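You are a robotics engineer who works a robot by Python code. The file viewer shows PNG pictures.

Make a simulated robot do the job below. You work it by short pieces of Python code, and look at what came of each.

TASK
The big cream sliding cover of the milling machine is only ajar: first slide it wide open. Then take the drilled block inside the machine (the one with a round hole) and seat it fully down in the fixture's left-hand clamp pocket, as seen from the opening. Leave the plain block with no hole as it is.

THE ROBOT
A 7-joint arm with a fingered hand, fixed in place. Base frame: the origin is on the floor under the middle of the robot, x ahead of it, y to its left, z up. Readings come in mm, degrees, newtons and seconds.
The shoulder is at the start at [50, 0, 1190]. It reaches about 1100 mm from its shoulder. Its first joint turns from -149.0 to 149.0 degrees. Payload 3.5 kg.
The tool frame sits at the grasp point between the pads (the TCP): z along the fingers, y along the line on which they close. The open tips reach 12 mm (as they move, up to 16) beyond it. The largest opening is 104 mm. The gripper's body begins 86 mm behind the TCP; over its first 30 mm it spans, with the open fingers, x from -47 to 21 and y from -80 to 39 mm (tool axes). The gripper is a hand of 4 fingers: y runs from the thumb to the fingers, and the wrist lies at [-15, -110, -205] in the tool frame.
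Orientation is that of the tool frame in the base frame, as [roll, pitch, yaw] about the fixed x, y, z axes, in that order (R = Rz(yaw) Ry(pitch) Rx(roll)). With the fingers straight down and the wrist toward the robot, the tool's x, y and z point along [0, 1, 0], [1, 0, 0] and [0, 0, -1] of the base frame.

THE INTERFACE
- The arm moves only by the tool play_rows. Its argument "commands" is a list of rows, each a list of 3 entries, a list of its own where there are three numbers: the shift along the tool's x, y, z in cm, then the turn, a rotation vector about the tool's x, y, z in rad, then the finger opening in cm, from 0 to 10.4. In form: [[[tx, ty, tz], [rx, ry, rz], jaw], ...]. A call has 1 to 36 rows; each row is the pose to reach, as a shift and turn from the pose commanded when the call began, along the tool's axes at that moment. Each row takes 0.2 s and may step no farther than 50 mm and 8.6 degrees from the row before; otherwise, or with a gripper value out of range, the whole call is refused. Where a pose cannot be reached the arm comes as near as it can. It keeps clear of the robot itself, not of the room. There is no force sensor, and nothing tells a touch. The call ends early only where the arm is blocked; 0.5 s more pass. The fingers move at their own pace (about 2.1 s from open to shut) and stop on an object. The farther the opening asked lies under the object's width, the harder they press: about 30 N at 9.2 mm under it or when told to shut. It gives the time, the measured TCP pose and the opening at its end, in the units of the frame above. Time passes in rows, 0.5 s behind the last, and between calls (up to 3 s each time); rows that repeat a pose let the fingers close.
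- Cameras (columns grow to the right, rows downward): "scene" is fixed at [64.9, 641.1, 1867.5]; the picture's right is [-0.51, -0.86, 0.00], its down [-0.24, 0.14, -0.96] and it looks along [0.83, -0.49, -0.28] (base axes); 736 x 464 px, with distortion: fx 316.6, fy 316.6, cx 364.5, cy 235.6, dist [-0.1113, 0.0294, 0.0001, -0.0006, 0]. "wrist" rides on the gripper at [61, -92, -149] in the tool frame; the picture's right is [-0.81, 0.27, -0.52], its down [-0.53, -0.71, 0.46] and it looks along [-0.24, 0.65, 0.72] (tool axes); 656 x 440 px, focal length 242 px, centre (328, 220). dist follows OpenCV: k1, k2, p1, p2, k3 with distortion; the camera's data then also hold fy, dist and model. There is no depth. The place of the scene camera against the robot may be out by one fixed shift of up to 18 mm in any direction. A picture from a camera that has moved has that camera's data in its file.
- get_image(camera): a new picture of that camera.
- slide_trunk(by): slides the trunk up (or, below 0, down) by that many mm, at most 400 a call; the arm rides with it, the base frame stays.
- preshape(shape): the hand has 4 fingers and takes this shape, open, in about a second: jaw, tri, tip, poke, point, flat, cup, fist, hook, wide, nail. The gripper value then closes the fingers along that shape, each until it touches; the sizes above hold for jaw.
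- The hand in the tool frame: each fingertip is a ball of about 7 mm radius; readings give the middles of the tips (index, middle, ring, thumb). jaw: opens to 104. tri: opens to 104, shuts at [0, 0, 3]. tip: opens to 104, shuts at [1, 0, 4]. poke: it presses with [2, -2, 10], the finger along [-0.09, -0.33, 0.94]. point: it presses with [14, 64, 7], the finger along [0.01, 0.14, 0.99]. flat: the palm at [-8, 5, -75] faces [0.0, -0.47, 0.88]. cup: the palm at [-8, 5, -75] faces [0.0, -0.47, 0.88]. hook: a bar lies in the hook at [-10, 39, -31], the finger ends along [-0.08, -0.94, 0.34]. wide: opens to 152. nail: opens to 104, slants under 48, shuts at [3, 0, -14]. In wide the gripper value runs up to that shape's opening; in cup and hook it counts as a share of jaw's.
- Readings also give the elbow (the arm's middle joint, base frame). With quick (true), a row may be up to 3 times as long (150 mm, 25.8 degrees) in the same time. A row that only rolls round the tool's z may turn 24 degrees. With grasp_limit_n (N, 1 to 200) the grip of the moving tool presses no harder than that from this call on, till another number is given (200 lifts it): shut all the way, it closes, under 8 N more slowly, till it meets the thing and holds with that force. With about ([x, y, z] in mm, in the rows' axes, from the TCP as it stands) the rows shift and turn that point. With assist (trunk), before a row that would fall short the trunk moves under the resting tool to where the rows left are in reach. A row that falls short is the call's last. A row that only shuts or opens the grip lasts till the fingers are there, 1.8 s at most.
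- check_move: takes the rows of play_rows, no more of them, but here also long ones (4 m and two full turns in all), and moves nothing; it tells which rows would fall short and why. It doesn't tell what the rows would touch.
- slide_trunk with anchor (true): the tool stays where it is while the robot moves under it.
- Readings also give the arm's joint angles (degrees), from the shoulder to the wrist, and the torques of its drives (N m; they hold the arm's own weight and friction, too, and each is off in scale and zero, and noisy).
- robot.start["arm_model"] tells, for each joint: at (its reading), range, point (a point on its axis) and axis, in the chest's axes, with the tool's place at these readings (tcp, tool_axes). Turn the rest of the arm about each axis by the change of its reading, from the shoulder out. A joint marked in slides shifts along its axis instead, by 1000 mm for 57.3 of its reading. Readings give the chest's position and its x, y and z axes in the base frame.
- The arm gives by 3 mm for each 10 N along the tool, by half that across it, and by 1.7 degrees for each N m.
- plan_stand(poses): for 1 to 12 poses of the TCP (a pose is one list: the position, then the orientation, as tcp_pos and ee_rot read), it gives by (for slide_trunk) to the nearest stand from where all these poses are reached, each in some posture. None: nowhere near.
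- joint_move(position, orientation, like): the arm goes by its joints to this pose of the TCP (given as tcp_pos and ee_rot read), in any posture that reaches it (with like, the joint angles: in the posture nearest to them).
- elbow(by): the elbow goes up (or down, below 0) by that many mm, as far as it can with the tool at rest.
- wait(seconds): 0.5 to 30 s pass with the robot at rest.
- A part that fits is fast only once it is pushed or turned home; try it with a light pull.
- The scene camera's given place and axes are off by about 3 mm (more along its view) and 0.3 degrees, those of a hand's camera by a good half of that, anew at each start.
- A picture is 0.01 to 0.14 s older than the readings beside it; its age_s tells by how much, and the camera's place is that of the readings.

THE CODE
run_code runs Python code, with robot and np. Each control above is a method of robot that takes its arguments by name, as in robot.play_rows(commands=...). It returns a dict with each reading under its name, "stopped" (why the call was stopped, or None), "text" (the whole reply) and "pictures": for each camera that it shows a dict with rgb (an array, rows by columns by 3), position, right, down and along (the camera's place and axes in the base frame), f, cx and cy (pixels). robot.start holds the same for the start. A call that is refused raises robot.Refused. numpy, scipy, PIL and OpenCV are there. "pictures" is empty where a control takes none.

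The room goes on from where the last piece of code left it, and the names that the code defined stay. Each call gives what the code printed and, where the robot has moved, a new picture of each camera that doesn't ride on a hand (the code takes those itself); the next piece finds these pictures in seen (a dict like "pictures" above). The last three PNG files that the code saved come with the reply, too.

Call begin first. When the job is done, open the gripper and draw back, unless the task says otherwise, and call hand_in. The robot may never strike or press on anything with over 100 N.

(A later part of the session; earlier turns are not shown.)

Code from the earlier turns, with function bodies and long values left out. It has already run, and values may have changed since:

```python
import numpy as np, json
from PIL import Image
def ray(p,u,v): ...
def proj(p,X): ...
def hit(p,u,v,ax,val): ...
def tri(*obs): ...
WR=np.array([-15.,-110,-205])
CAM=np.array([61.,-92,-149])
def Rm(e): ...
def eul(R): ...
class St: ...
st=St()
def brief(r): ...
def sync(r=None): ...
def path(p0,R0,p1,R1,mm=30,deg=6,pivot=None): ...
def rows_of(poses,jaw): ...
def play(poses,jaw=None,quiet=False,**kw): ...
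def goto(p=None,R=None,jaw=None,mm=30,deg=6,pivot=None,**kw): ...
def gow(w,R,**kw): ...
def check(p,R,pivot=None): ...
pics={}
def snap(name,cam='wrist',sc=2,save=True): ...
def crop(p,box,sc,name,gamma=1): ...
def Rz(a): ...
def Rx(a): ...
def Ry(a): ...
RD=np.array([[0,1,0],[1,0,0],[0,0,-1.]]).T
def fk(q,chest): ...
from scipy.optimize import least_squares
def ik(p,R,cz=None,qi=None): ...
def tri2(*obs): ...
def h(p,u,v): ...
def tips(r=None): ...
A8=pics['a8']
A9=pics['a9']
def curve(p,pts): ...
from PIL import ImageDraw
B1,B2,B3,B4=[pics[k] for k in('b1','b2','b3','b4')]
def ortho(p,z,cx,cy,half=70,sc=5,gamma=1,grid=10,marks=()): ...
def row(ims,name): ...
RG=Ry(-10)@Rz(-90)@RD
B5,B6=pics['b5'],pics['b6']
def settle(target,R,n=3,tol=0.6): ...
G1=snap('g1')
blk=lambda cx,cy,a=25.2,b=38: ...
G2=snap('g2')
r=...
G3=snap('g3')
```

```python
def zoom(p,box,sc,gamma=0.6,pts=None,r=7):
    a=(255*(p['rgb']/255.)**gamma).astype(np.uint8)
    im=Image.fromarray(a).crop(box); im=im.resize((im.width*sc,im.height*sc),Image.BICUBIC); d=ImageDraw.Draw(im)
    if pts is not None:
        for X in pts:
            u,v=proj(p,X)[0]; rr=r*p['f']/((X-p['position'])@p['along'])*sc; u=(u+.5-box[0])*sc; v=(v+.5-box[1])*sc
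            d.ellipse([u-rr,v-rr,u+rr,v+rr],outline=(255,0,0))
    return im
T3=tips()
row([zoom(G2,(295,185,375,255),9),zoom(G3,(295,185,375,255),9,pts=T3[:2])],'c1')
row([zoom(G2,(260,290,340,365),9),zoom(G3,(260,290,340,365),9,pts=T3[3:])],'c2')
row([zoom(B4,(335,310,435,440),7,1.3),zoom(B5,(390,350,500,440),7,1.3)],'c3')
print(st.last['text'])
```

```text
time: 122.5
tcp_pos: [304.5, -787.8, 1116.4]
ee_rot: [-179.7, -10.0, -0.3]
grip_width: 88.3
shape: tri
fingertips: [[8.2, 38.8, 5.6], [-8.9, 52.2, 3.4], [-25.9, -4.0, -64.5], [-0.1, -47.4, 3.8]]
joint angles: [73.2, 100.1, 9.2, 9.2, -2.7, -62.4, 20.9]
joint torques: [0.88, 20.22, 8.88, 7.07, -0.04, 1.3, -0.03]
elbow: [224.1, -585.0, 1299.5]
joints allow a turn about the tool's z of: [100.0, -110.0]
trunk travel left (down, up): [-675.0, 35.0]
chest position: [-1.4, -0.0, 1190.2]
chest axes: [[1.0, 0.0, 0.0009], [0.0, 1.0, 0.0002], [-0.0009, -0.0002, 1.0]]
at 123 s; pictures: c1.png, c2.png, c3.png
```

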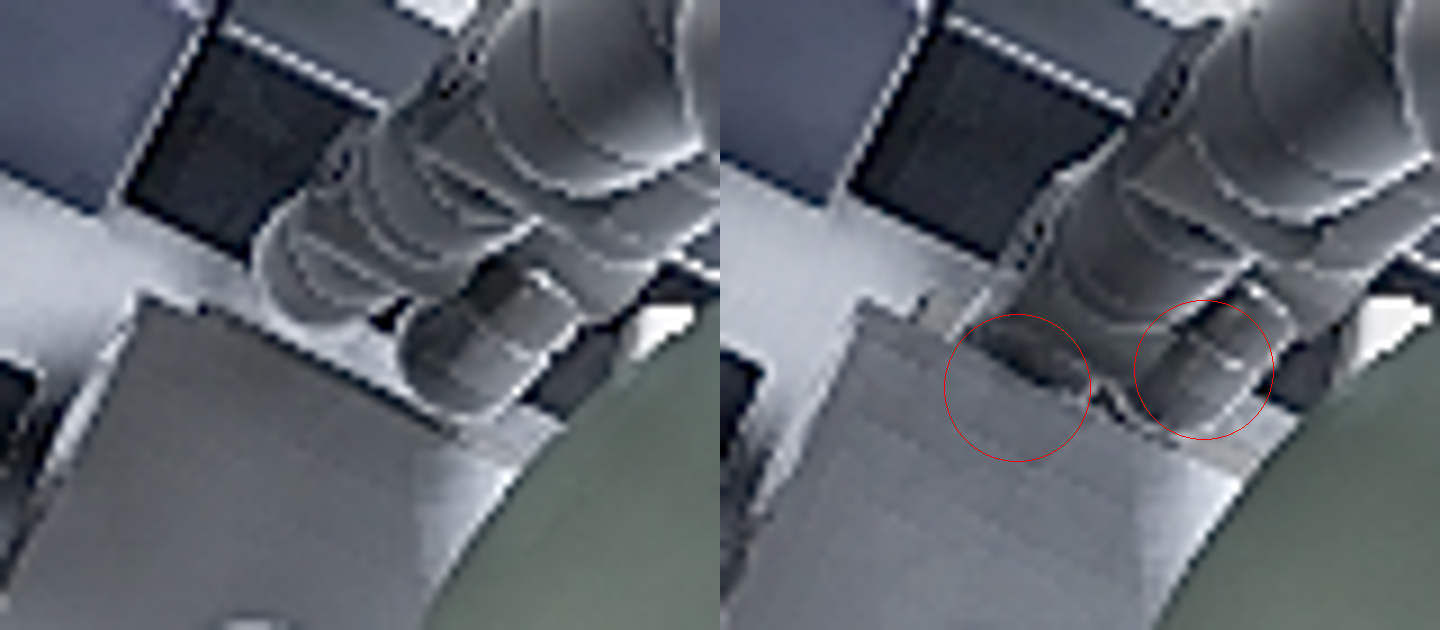

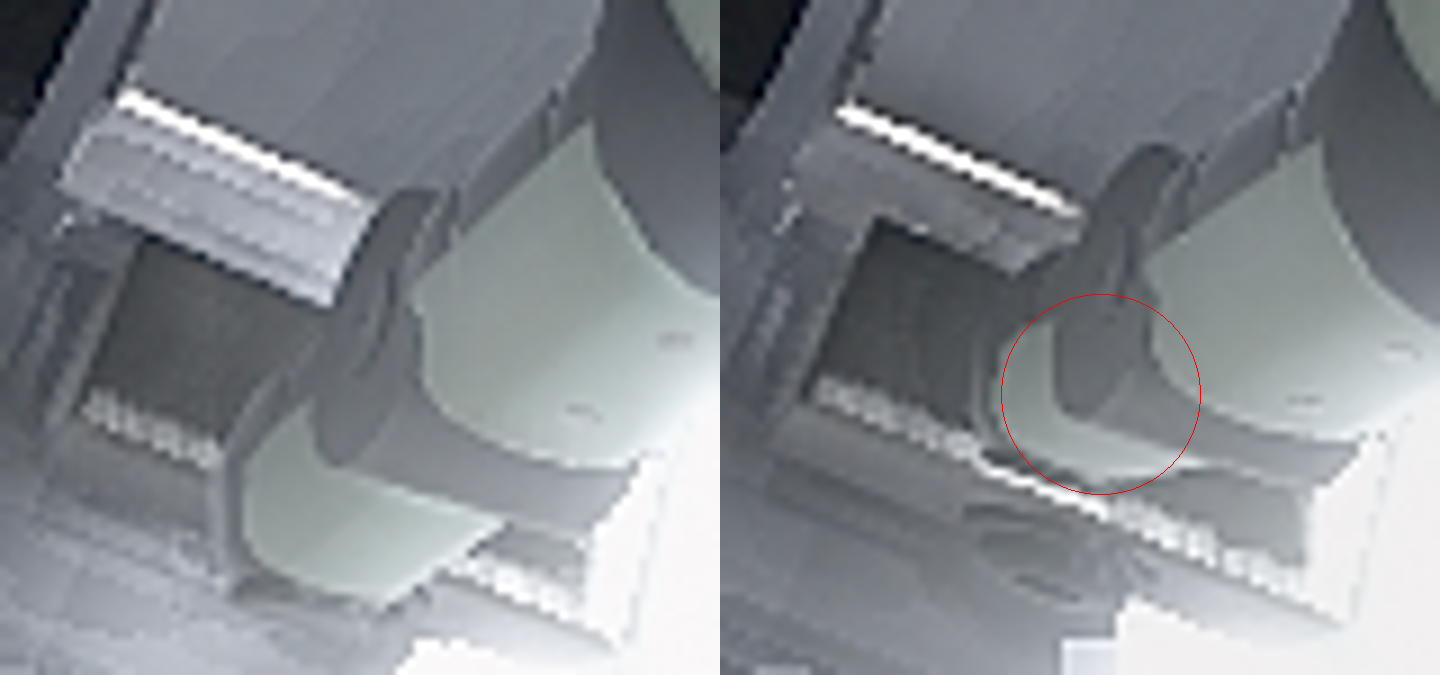

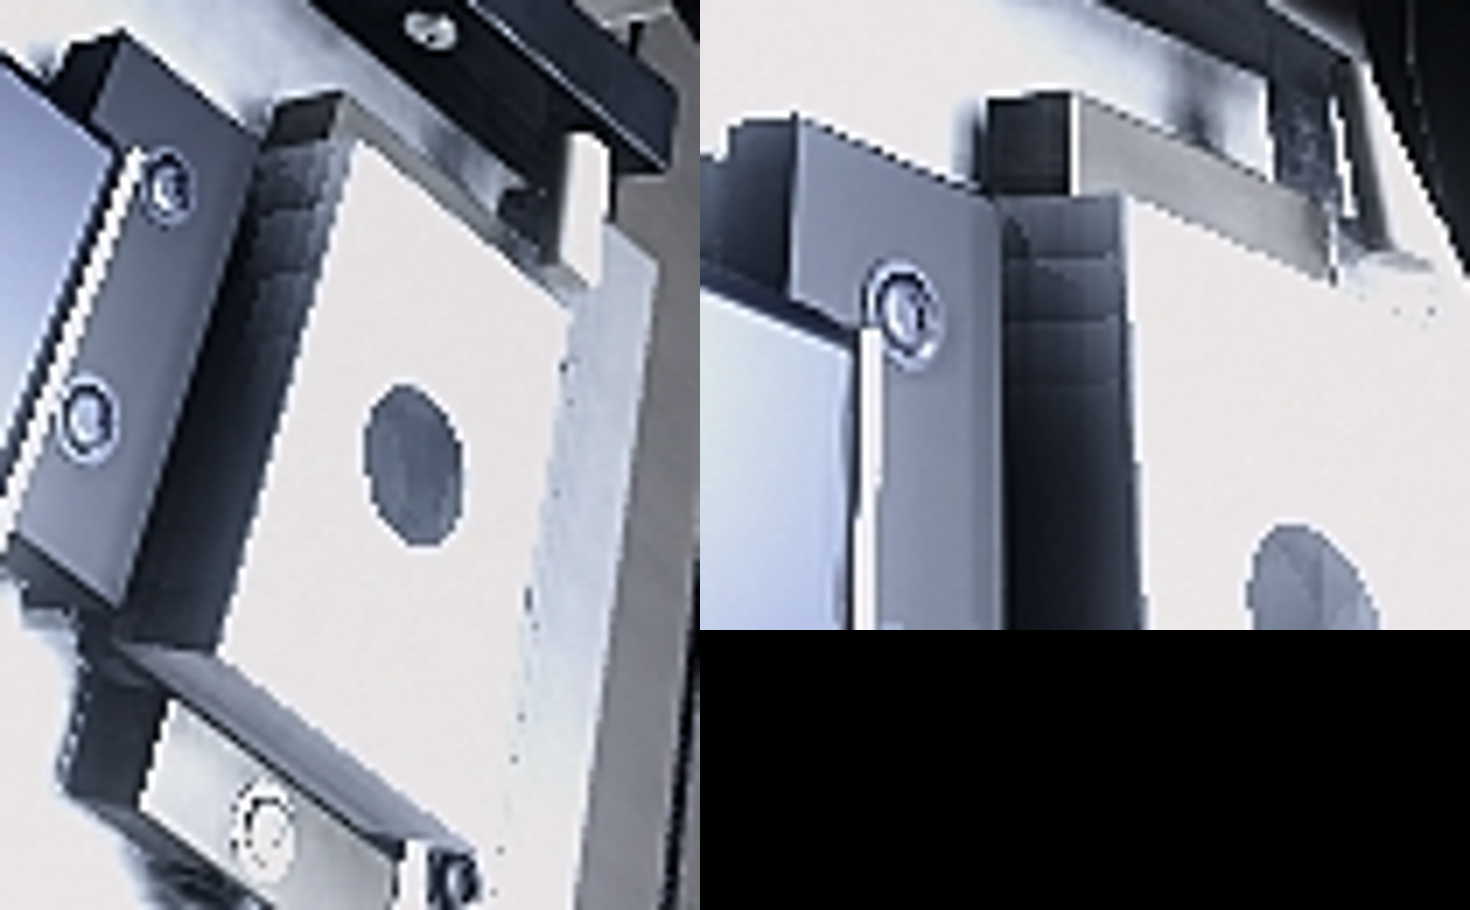

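```python
r=play([(st.p,st.R)]*3,jaw=9.4); print(r['fingertips']); print(tips())
G4=snap('g4',save=False)
def z7(p,u,v,ox,oy,sc=7): return (p,ox+(u+.5)/sc-.5,oy+(v+.5)/sc-.5)
print('back stop corner',tri(z7(B4,340,92,335,310),z7(B5,375,92,390,350),h(G1,622,465),z7(G2,205,305,295,185,9)))
print('back stop corner low',tri(z7(B4,275,100,335,310),z7(B5,288,98,390,350)))
print('block back corner',tri(z7(B4,358,140,335,310),z7(B5,418,197,390,350),h(G1,607,465),z7(G2,140,295,295,185,9)))
print('block front corner',tri(z7(B4,215,655,335,310),z7(G2,115,98,260,290,9),h(G1,535,623),h(B2,510,517)))
print('front stop inner corner',tri(z7(B4,172,702,335,310),z7(G2,140,232,260,290,9),h(B2,514,540),h(B3,469,730)))
print('front stop outer corner',tri(z7(B4,140,810,335,310),z7(G2,82,405,260,290,9),h(B2,509,564),h(B3,463,768)))
print('screw',tri(z7(B4,266,830,335,310),h(B3,516,749),h(B6,956,800),h(pics['b7'],577,649)))
print('jaw back corner',tri(z7(B4,124,32,335,310),z7(B5,100,115,390,350),h(G1,524,451),h(G2,530,422)))
row([zoom(B6,(430,370,530,440),7,1.6),zoom(pics['b7'],(250,285,340,355),7,1.6)],'c1')
row([zoom(B6,(215,270,305,340),8,0.7),zoom(pics['b7'],(0,185,90,255),8,0.7)],'c2')
```

```text
t 123.7 tcp [304.7, -790.4, 1114.7] rot [-179.9, -10.2, -0.3] grip 94.4 q [73.2, 100.0, 9.2, 9.2, -2.8, -62.0, 20.8] tq [-0.02, 20.56, 5.64, 3.74, 0.2, 0.77, -0.02] chest 1190.1 stop None
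  err [-0.1  0.4  0.4] [ 0.1 -0.2 -0.3]
[[8.7, 52.8, 4.2], [-9.3, 53.8, 3.9], [-24.9, -7.2, -55.6], [-0.5, -56.4, 2.3]]
[[ 313.7 -843.2 1112. ]
 [ 296.  -844.1 1109.1]
 [ 270.4 -783.1 1165. ]
 [ 304.9 -734.  1112.4]]
back stop corner (array([ 322.6, -843.3, 1099.3]), array([0.2, 1.1, 0.4, 1. ]))
back stop corner low (array([ 322.9, -844.3, 1082.1]), array([0.5, 0.5]))
block back corner (array([ 330.2, -827. , 1116.4]), array([0.7, 0.4, 0.2, 0.9]))
block front corner (array([ 330.8, -752.4, 1118.1]), array([0.3, 1. , 0.5, 1.1]))
front stop inner corner (array([ 323.2, -748.6, 1101.2]), array([0.1, 1.1, 0.8, 0.7]))
front stop outer corner (array([ 322.5, -736. , 1099.7]), array([0.3, 0.9, 1. , 0.6]))
screw (array([ 303.2, -742.9, 1101.6]), array([0.1, 1.1, 1.1, 1.6]))
jaw back corner (array([ 367. , -825.1, 1099.8]), array([0.2, 0.9, 0.4, 1.3]))
at 124 s; pictures: scene, c1.png, c2.png
```

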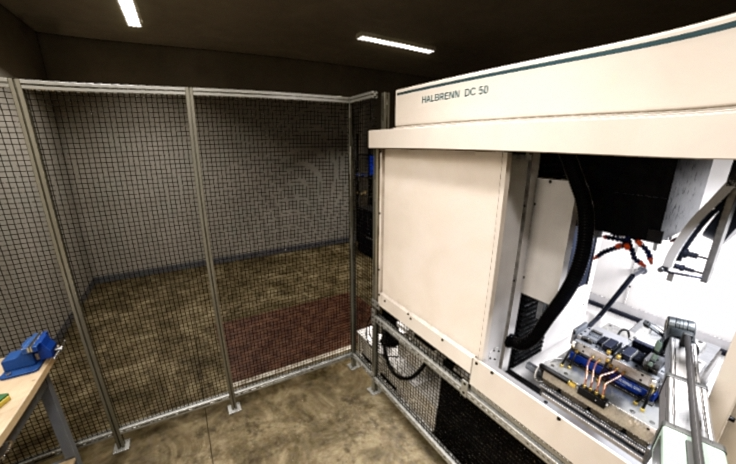

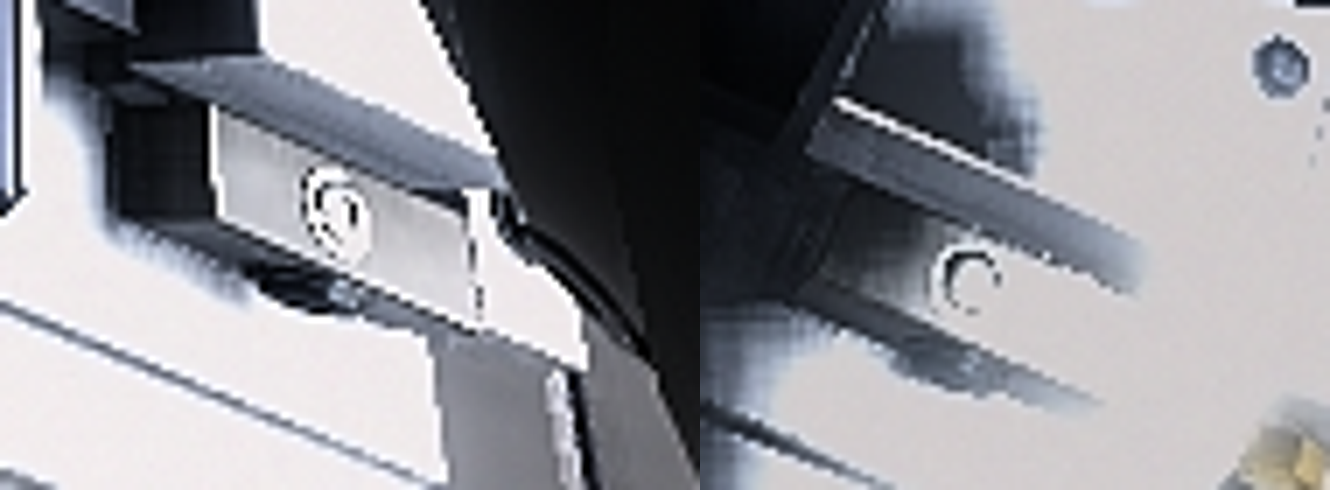

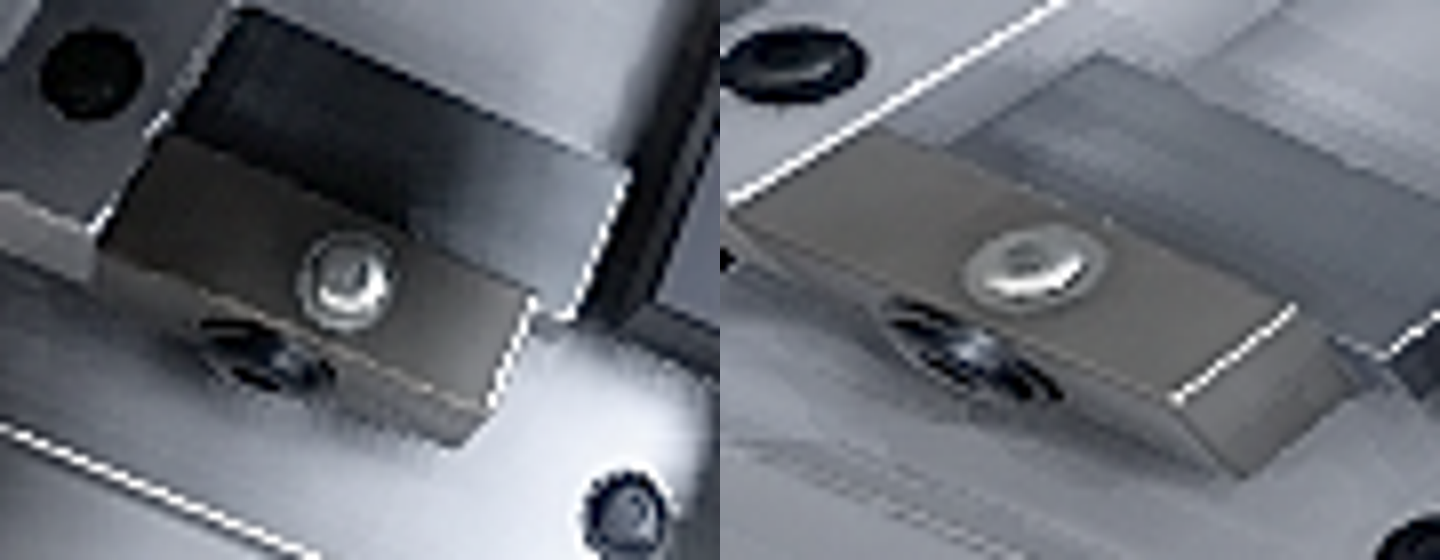

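```python
from scipy.interpolate import CubicSpline
sil=[(A8,[(300,295),(450,330),(600,392),(720,478),(800,562),(870,660),(925,765)]),
     (A8,[(300,377),(420,395),(560,455),(680,535),(780,635),(850,730)]),
     (A9,[(100,447),(300,485),(480,545),(620,622),(740,708),(820,790)]),
     (A9,[(100,550),(300,580),(480,643),(620,718),(730,805),(790,865)]),
     (B1,[(372,10),(352,75),(322,150),(275,245),(235,315)]),
     (B1,[(158,10),(148,100),(130,185),(108,280)]),
     (B6,[(15,110),(50,210),(80,320),(108,430),(135,520)])]
zs=np.array([1050,1150,1250,1350,1450,1550,1650,1750.]);zz=np.linspace(1000,1800,400)
rays=[ray(*h(p,u,v)) for p,l in sil for u,v in l]
def hosec(x): return np.c_[CubicSpline(zs,x[:8])(zz),CubicSpline(zs,x[8:16])(zz),zz]
def f(x):
    C=hosec(x);return np.r_[[np.linalg.norm(np.cross(C-o,d),axis=1).min()-x[16] for o,d in rays],0.02*np.diff(x[:8],3),0.05*np.diff(x[8:16],2)]
sol=least_squares(f,np.r_[760,700,650,620,612,617,640,680,[-700]*8,30.]);print(sol.x,np.abs(sol.fun).max())
HC=hosec(sol.x);HR=sol.x[16]
for a in (0,4,6,8,10):
    R=Ry(-a)@Rz(-90)@RD
    print(a,[ (round(np.linalg.norm(HC-(np.array([529,-790,z])+R@CAM),axis=1).min()-HR),round(np.linalg.norm(HC-(np.array([529,-790,z])+R@WR),axis=1).min()-HR)) for z in (1117,1137,1160,1200)])
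print('cyl',tri(h(B4,566,553),h(B2,238,362),h(G1,258,360),h(B5,612,708)), 'plate',tri(h(G1,370,390),h(B2,333,373),h(B3,210,525)), 'hex',tri(h(B2,226,572),h(G1,124,625),h(B4,489,775)))
```

```text
[ 731.8  690.5  655.1  629.3  617.4  619.3  642.   686.7 -711.1 -708.3 -709.7 -715.7 -709.8 -714.7 -713.6 -713.9   29.9] 3.3499132718131506
0 [(30, 94), (25, 90), (20, 87), (13, 81)]
4 [(39, 108), (34, 104), (29, 100), (22, 95)]
6 [(43, 115), (39, 111), (34, 107), (26, 102)]
8 [(48, 122), (43, 118), (39, 114), (31, 109)]
10 [(53, 129), (48, 125), (44, 121), (36, 116)]
cyl (array([ 463.9, -798.4, 1119.7]), array([1.6, 0.8, 0.6, 1.4])) plate (array([ 429.9, -810.1, 1114.6]), array([0.5, 0.3, 0.2])) hex (array([ 435.1, -710.7, 1107.1]), array([1.1, 0.6, 0.6]))
at 124 s; pictures: none, as the robot has not moved
```

```python
RG=Ry(-5)@Rz(-90)@RD
goto([305,-789,1124],st.R,mm=4,quiet=True)
goto([305,-789,1124],RG,deg=2,quiet=True)
goto([305,-789,1116.5],RG,mm=3)
print(tips())
for j in (9.0,8.6,8.2,7.8):
    r=play([(st.p,st.R)]*2,jaw=j,quiet=True); print(j,r['grip_width'],r['fingertips'],r['tcp_pos'],r['joint torques'])
print(tips())
G5=snap('g5')
row([zoom(G5,(295,185,375,255),9,pts=tips()[:2]),zoom(G5,(260,290,340,365),9,pts=tips()[3:])],'c1')
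```

```text
t 126.8 tcp [304.7, -788.5, 1116.7] rot [179.9, -5.0, -0.1] grip 93.1 q [71.7, 100.4, 9.3, 9.3, -8.2, -63.9, 21.3] tq [0.11, 20.1, 6.33, 4.08, 0.06, 0.7, 0.06] chest 1190.2 stop None
  err [-0.3  0.5  0.2] [-0.1  0.  -0.1]
[[ 314.5 -842.9 1113.6]
 [ 295.7 -842.3 1112.1]
 [ 275.1 -781.2 1169.9]
 [ 305.5 -734.  1113.3]]
9.0 88.4 [[7.8, 43.6, 6.3], [-8.6, 43.5, 3.7], [-24.8, -7.3, -60.6], [0.7, -44.7, 4.7]] [305.2, -787.5, 1117.8] [0.93, 19.83, 8.19, 6.35, -0.06, 1.14, -0.08]
8.6 83.4 [[8.3, 50.1, 4.1], [-8.7, 49.6, 3.7], [-25.3, -7.1, -54.7], [0.3, -51.9, 2.5]] [305.4, -787.4, 1116.5] [-0.36, 21.3, 5.59, 3.64, 0.1, 0.61, -0.06]
8.2 81.1 [[7.6, 46.7, 4.0], [-8.8, 48.1, 3.9], [-25.3, -7.1, -54.7], [0.1, -49.0, 3.7]] [305.4, -787.3, 1116.6] [0.37, 20.23, 5.68, 3.3, 0.15, 0.63, -0.02]
7.8 78.0 [[7.7, 46.3, 4.2], [-9.0, 46.0, 3.9], [-25.3, -7.1, -54.7], [0.1, -47.4, 3.3]] [305.4, -787.3, 1116.6] [0.03, 20.23, 5.86, 4.16, 0.05, 0.72, -0.09]
[[ 313.3 -833.6 1113.2]
 [ 296.7 -833.3 1112. ]
 [ 275.4 -780.1 1168.9]
 [ 305.9 -739.9 1113.2]]
at 130 s; pictures: scene, g5.png, c1.png
```

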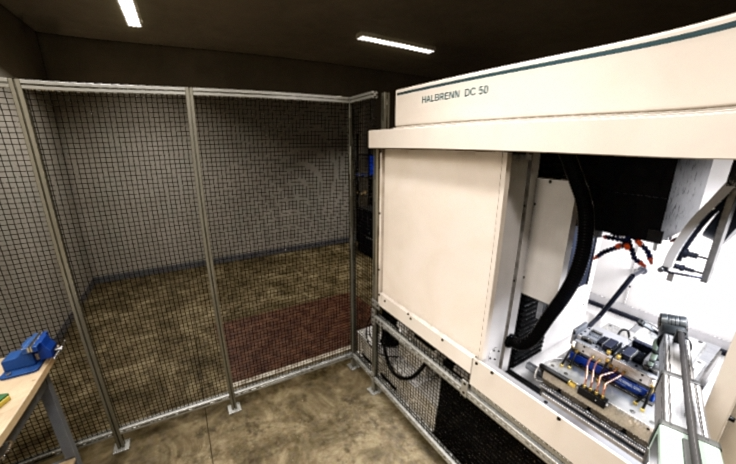

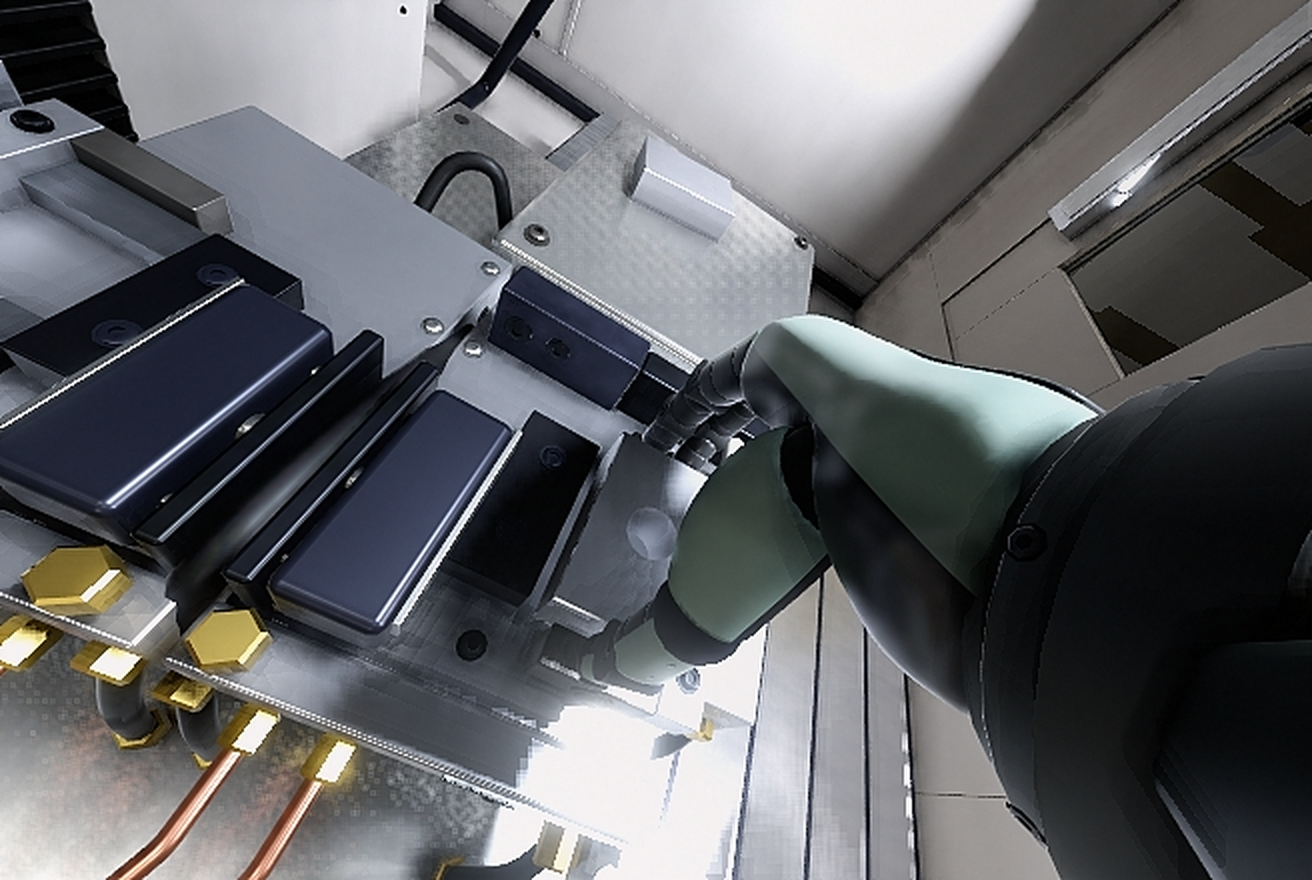

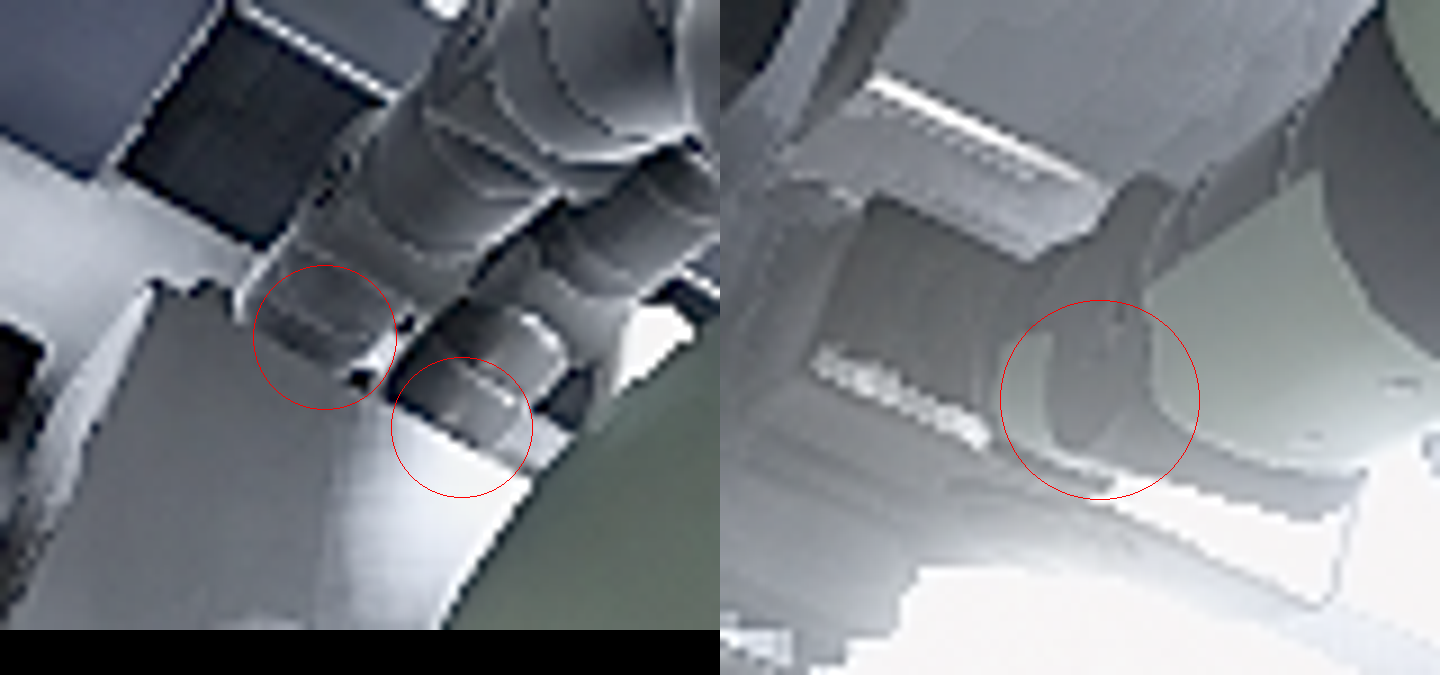

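```python
r=play([(st.p,st.R)]*5,jaw=6.4); print(r['grip_width'],r['fingertips'])
print(tips())
G6=snap('g6')
row([zoom(G6,(295,185,375,255),9,pts=tips()[:2]),zoom(G6,(260,290,340,365),9,pts=tips()[3:])],'c1')
```

```text
t 132.4 tcp [305.4, -787.3, 1116.9] rot [-179.9, -4.9, -0.1] grip 69.1 q [71.7, 100.4, 9.3, 9.3, -8.2, -64.0, 21.2] tq [0.09, 20.29, 5.65, 3.5, 0.15, 0.52, -0.05] chest 1190.2 stop None
  err [0.4 1.7 0.4] [ 0.1  0.1 -0.1]
69.1 [[7.6, 41.8, 4.0], [-8.5, 41.8, 3.6], [-25.7, -4.5, -66.0], [-0.1, -42.8, 2.9]]
[[ 313.2 -829.1 1113.5]
 [ 297.2 -829.1 1112.5]
 [ 274.2 -782.9 1180.5]
 [ 305.6 -744.5 1114.1]]
at 132 s; pictures: scene, g6.png, c1.png
```

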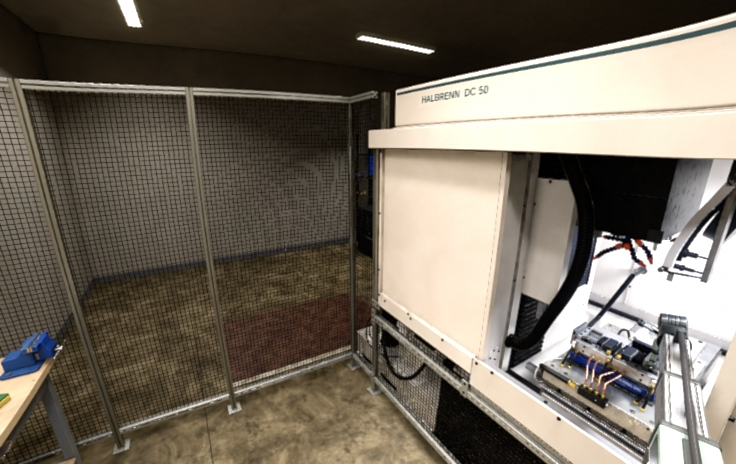

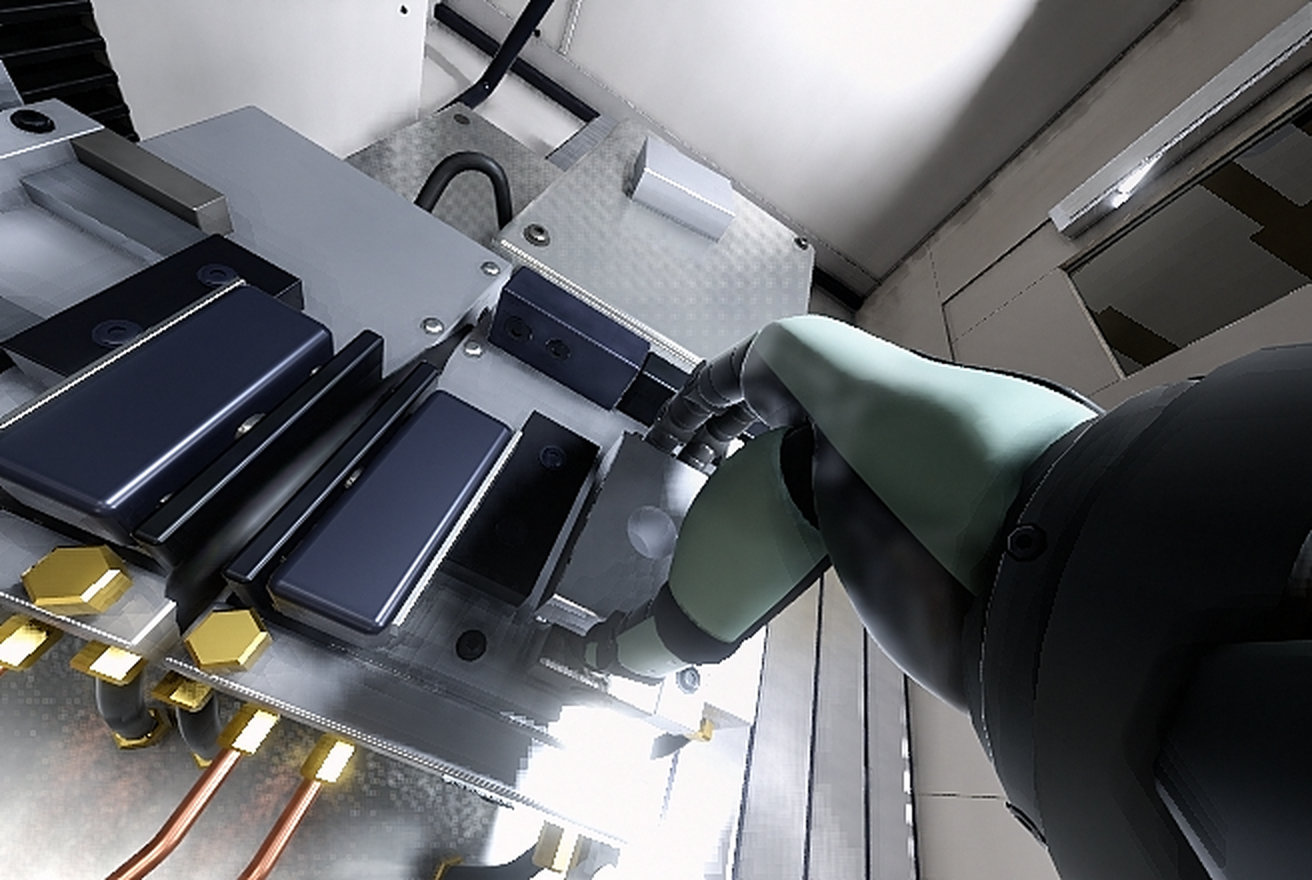

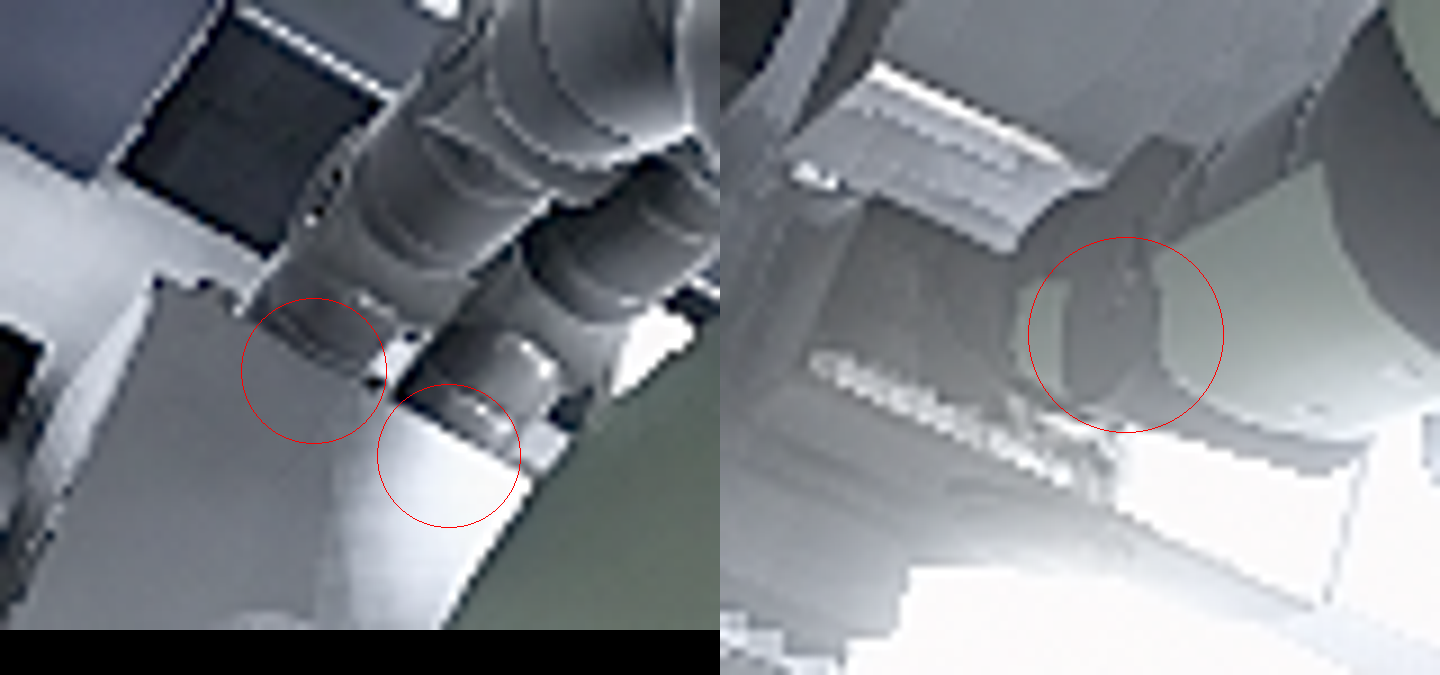

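```python
r=play([(st.p,st.R)]*3,jaw=5.8); print(r['grip_width'],r['fingertips'])
G7=snap('g7',save=False)
pG=st.p.copy(); mG=np.array(r['tcp_pos'])
r=goto(st.p+[0,0,7],mm=2); print(r['grip_width'],r['fingertips'])
robot.wait(seconds=1.5)
G8=snap('g8',save=False)
row([zoom(p,(250,195,370,350),6) for p in (G7,G8)],'c1')
```

```text
t 133.7 tcp [305.3, -787.2, 1116.9] rot [179.9, -5.0, -0.2] grip 63.4 q [71.7, 100.4, 9.3, 9.3, -8.2, -63.9, 21.3] tq [-0.09, 19.55, 5.35, 3.96, 0.1, 0.7, -0.06] chest 1190.2 stop None
  err [0.3 1.8 0.4] [-0.1  0.  -0.2]
63.4 [[8.8, 42.4, 3.7], [-8.5, 41.8, 3.6], [-25.7, -4.5, -66.0], [0.3, -41.8, 3.0]]
t 135.2 tcp [304.7, -787.0, 1123.8] rot [179.9, -5.0, -0.2] grip 65.2 q [71.7, 101.0, 9.3, 9.3, -8.2, -64.5, 21.2] tq [-0.34, 22.72, 6.7, 4.31, 0.04, 0.78, 0.0] chest 1190.2 stop None
  err [-0.3  2.   0.3] [-0.1  0.  -0.2]
65.2 [[8.8, 42.4, 3.7], [-8.5, 41.8, 3.6], [-25.7, -4.5, -66.0], [0.3, -41.8, 3.0]]
at 137 s; pictures: scene, c1.png
```

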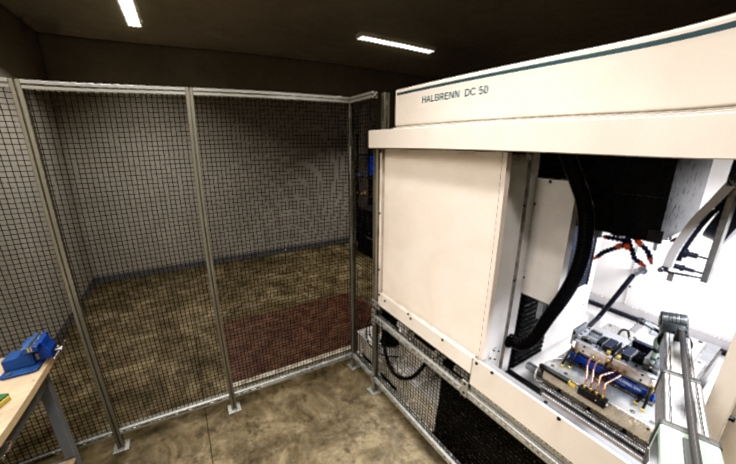

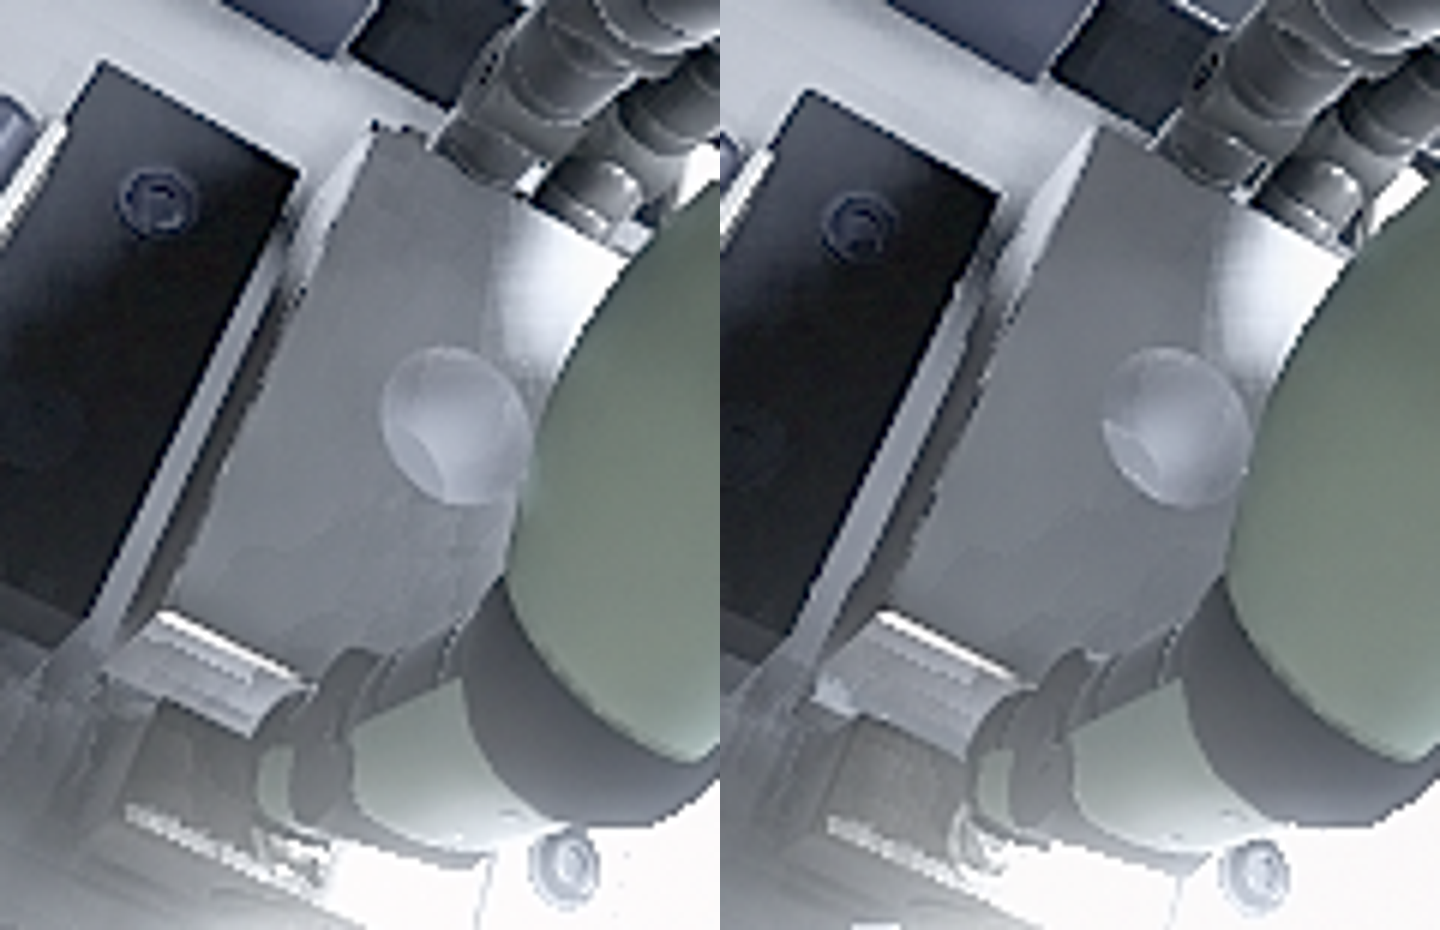

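```python
r=goto(pG+[0,0,22],mm=3); print(r['grip_width'],r['fingertips'])
G9=snap('g9',save=False)
r=goto(pG+[0,0,45],mm=5); print(r['grip_width'],r['fingertips'])
robot.wait(seconds=1.5)
G10=snap('g10')
row([zoom(p,(250,195,370,350),6) for p in (G9,G10)],'c1')
```

```text
t 138.1 tcp [304.4, -789.0, 1141.1] rot [179.9, -5.0, -0.2] grip 65.9 q [71.7, 102.2, 9.4, 9.4, -8.0, -65.6, 21.0] tq [0.08, 23.11, 7.32, 5.43, 0.13, 0.8, -0.02] chest 1190.1 stop None
  err [-0.6  0.   2.6] [-0.1  0.  -0.2]
65.9 [[8.2, 42.1, 3.6], [-8.5, 41.8, 3.6], [-25.7, -4.5, -66.0], [0.8, -42.0, 3.5]]
t 139.6 tcp [304.6, -787.7, 1162.7] rot [179.9, -5.0, -0.2] grip 65.9 q [71.7, 103.9, 9.6, 9.6, -8.0, -67.3, 20.8] tq [0.9, 22.25, 8.56, 5.78, 0.25, 0.79, -0.03] chest 1190.1 stop None
  err [-0.4  1.3  1.2] [-0.1  0.  -0.2]
65.9 [[8.2, 42.1, 3.6], [-8.5, 41.8, 3.6], [-25.7, -4.5, -66.0], [0.8, -42.0, 3.5]]
at 141 s; pictures: scene, g10.png, c1.png
```

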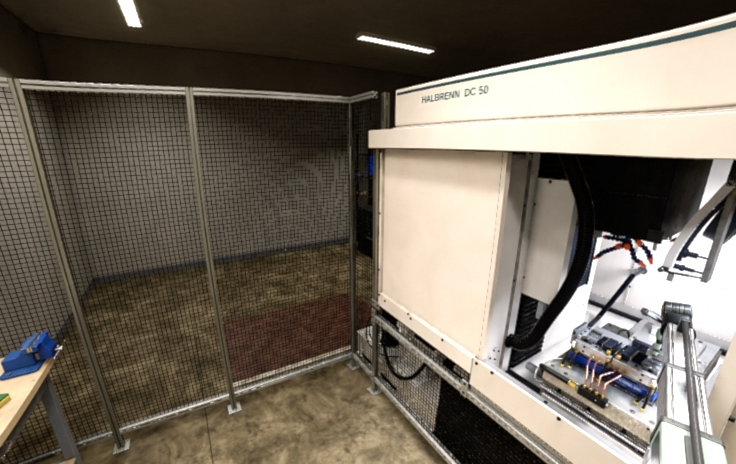

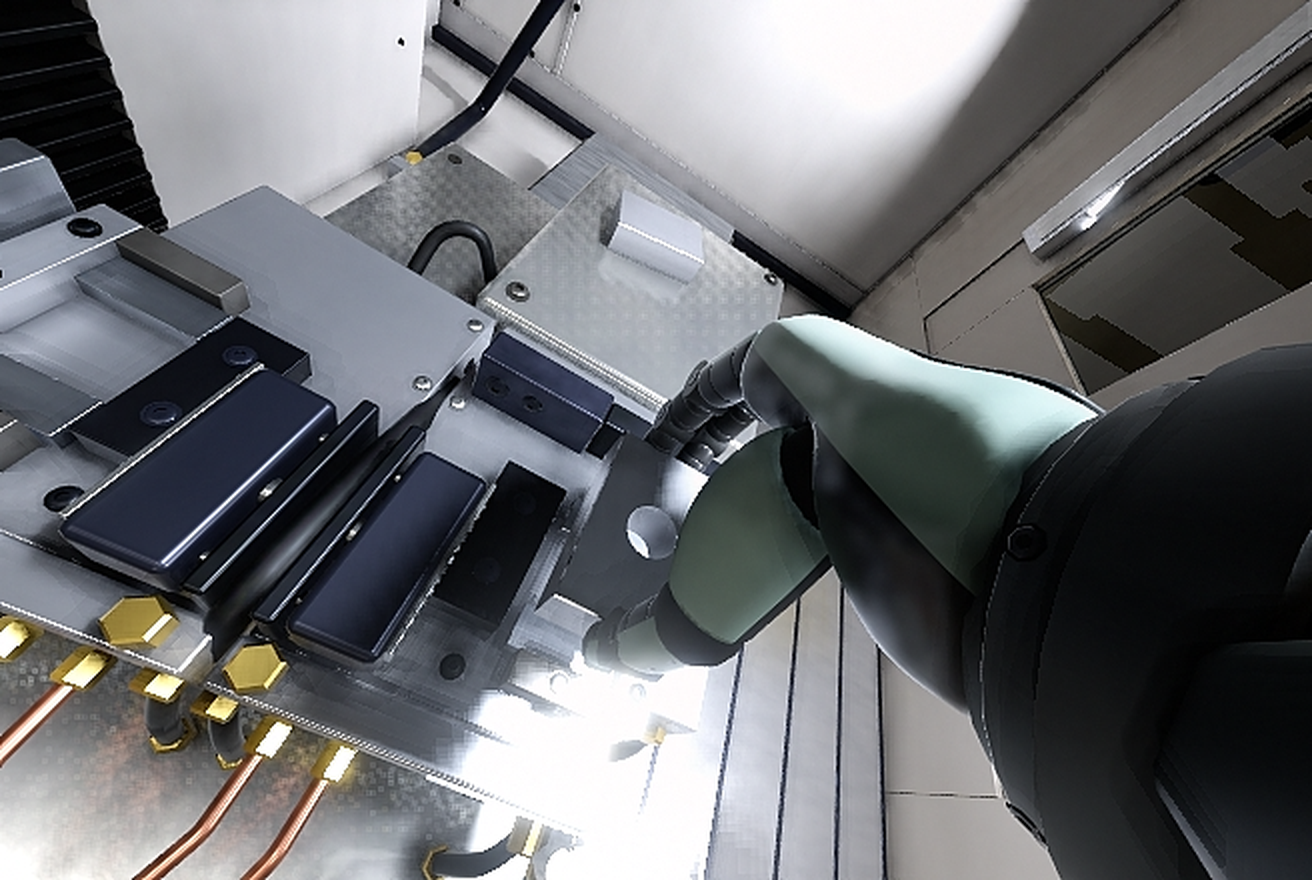

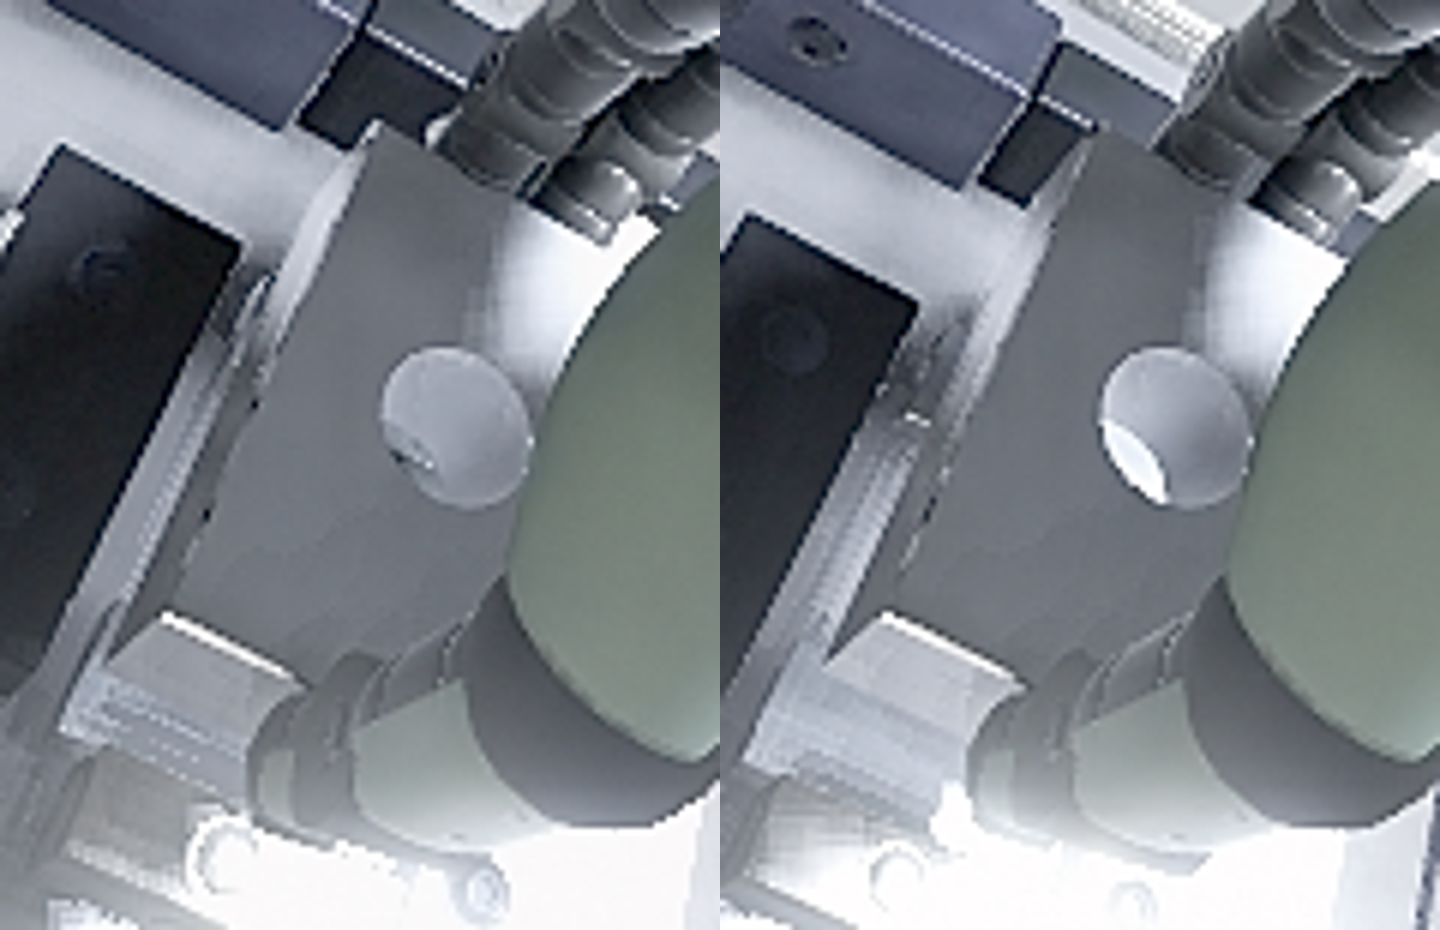

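```python
r=goto([512,-789,pG[2]+45],mm=10); print(r['grip_width'],r['fingertips'])
r=goto([528.5,-789,pG[2]+20],mm=4); print(r['grip_width'],r['fingertips'])
robot.wait(seconds=0.5)
H1=snap('h1')
m=np.array(st.last['tcp_pos']); zt=1117+m[2]-mG[2]
pk=[(501.5,-829.5),(556.5,-829.5),(556.5,-750),(501.5,-750)]
row([ortho(H1,1100,529,-790,55,6.5,0.7,marks=[pk]),ortho(H1,zt,529,-790,55,6.5,0.7,marks=[pk])],'c2')
row([zoom(p,(250,195,370,350),6) for p in (G10,H1)],'c1')
```

```text
t 145.7 tcp [510.9, -788.4, 1164.1] rot [179.9, -4.8, -0.2] grip 65.8 q [57.6, 102.4, 12.1, 12.1, -16.8, -68.9, 35.5] tq [-0.21, 24.82, 7.53, 5.36, -0.2, 0.84, 0.02] chest 1190.1 stop None
  err [-1.1  0.6  2.6] [-0.1  0.2 -0.2]
65.8 [[8.2, 42.1, 3.6], [-8.5, 41.8, 3.6], [-25.7, -4.5, -66.0], [0.8, -42.0, 3.5]]
t 147.7 tcp [528.5, -788.9, 1136.8] rot [179.9, -4.8, -0.2] grip 65.8 q [56.5, 100.6, 12.2, 12.2, -17.6, -67.4, 37.2] tq [-0.15, 25.11, 6.02, 4.06, -0.18, 0.89, 0.03] chest 1190.1 stop None
  err [0.  0.1 0.3] [-0.1  0.2 -0.2]
65.8 [[8.2, 42.1, 3.6], [-8.5, 41.8, 3.6], [-25.7, -4.5, -66.0], [0.8, -42.0, 3.5]]
at 148 s; pictures: scene, h1.png, c2.png, c1.png
```

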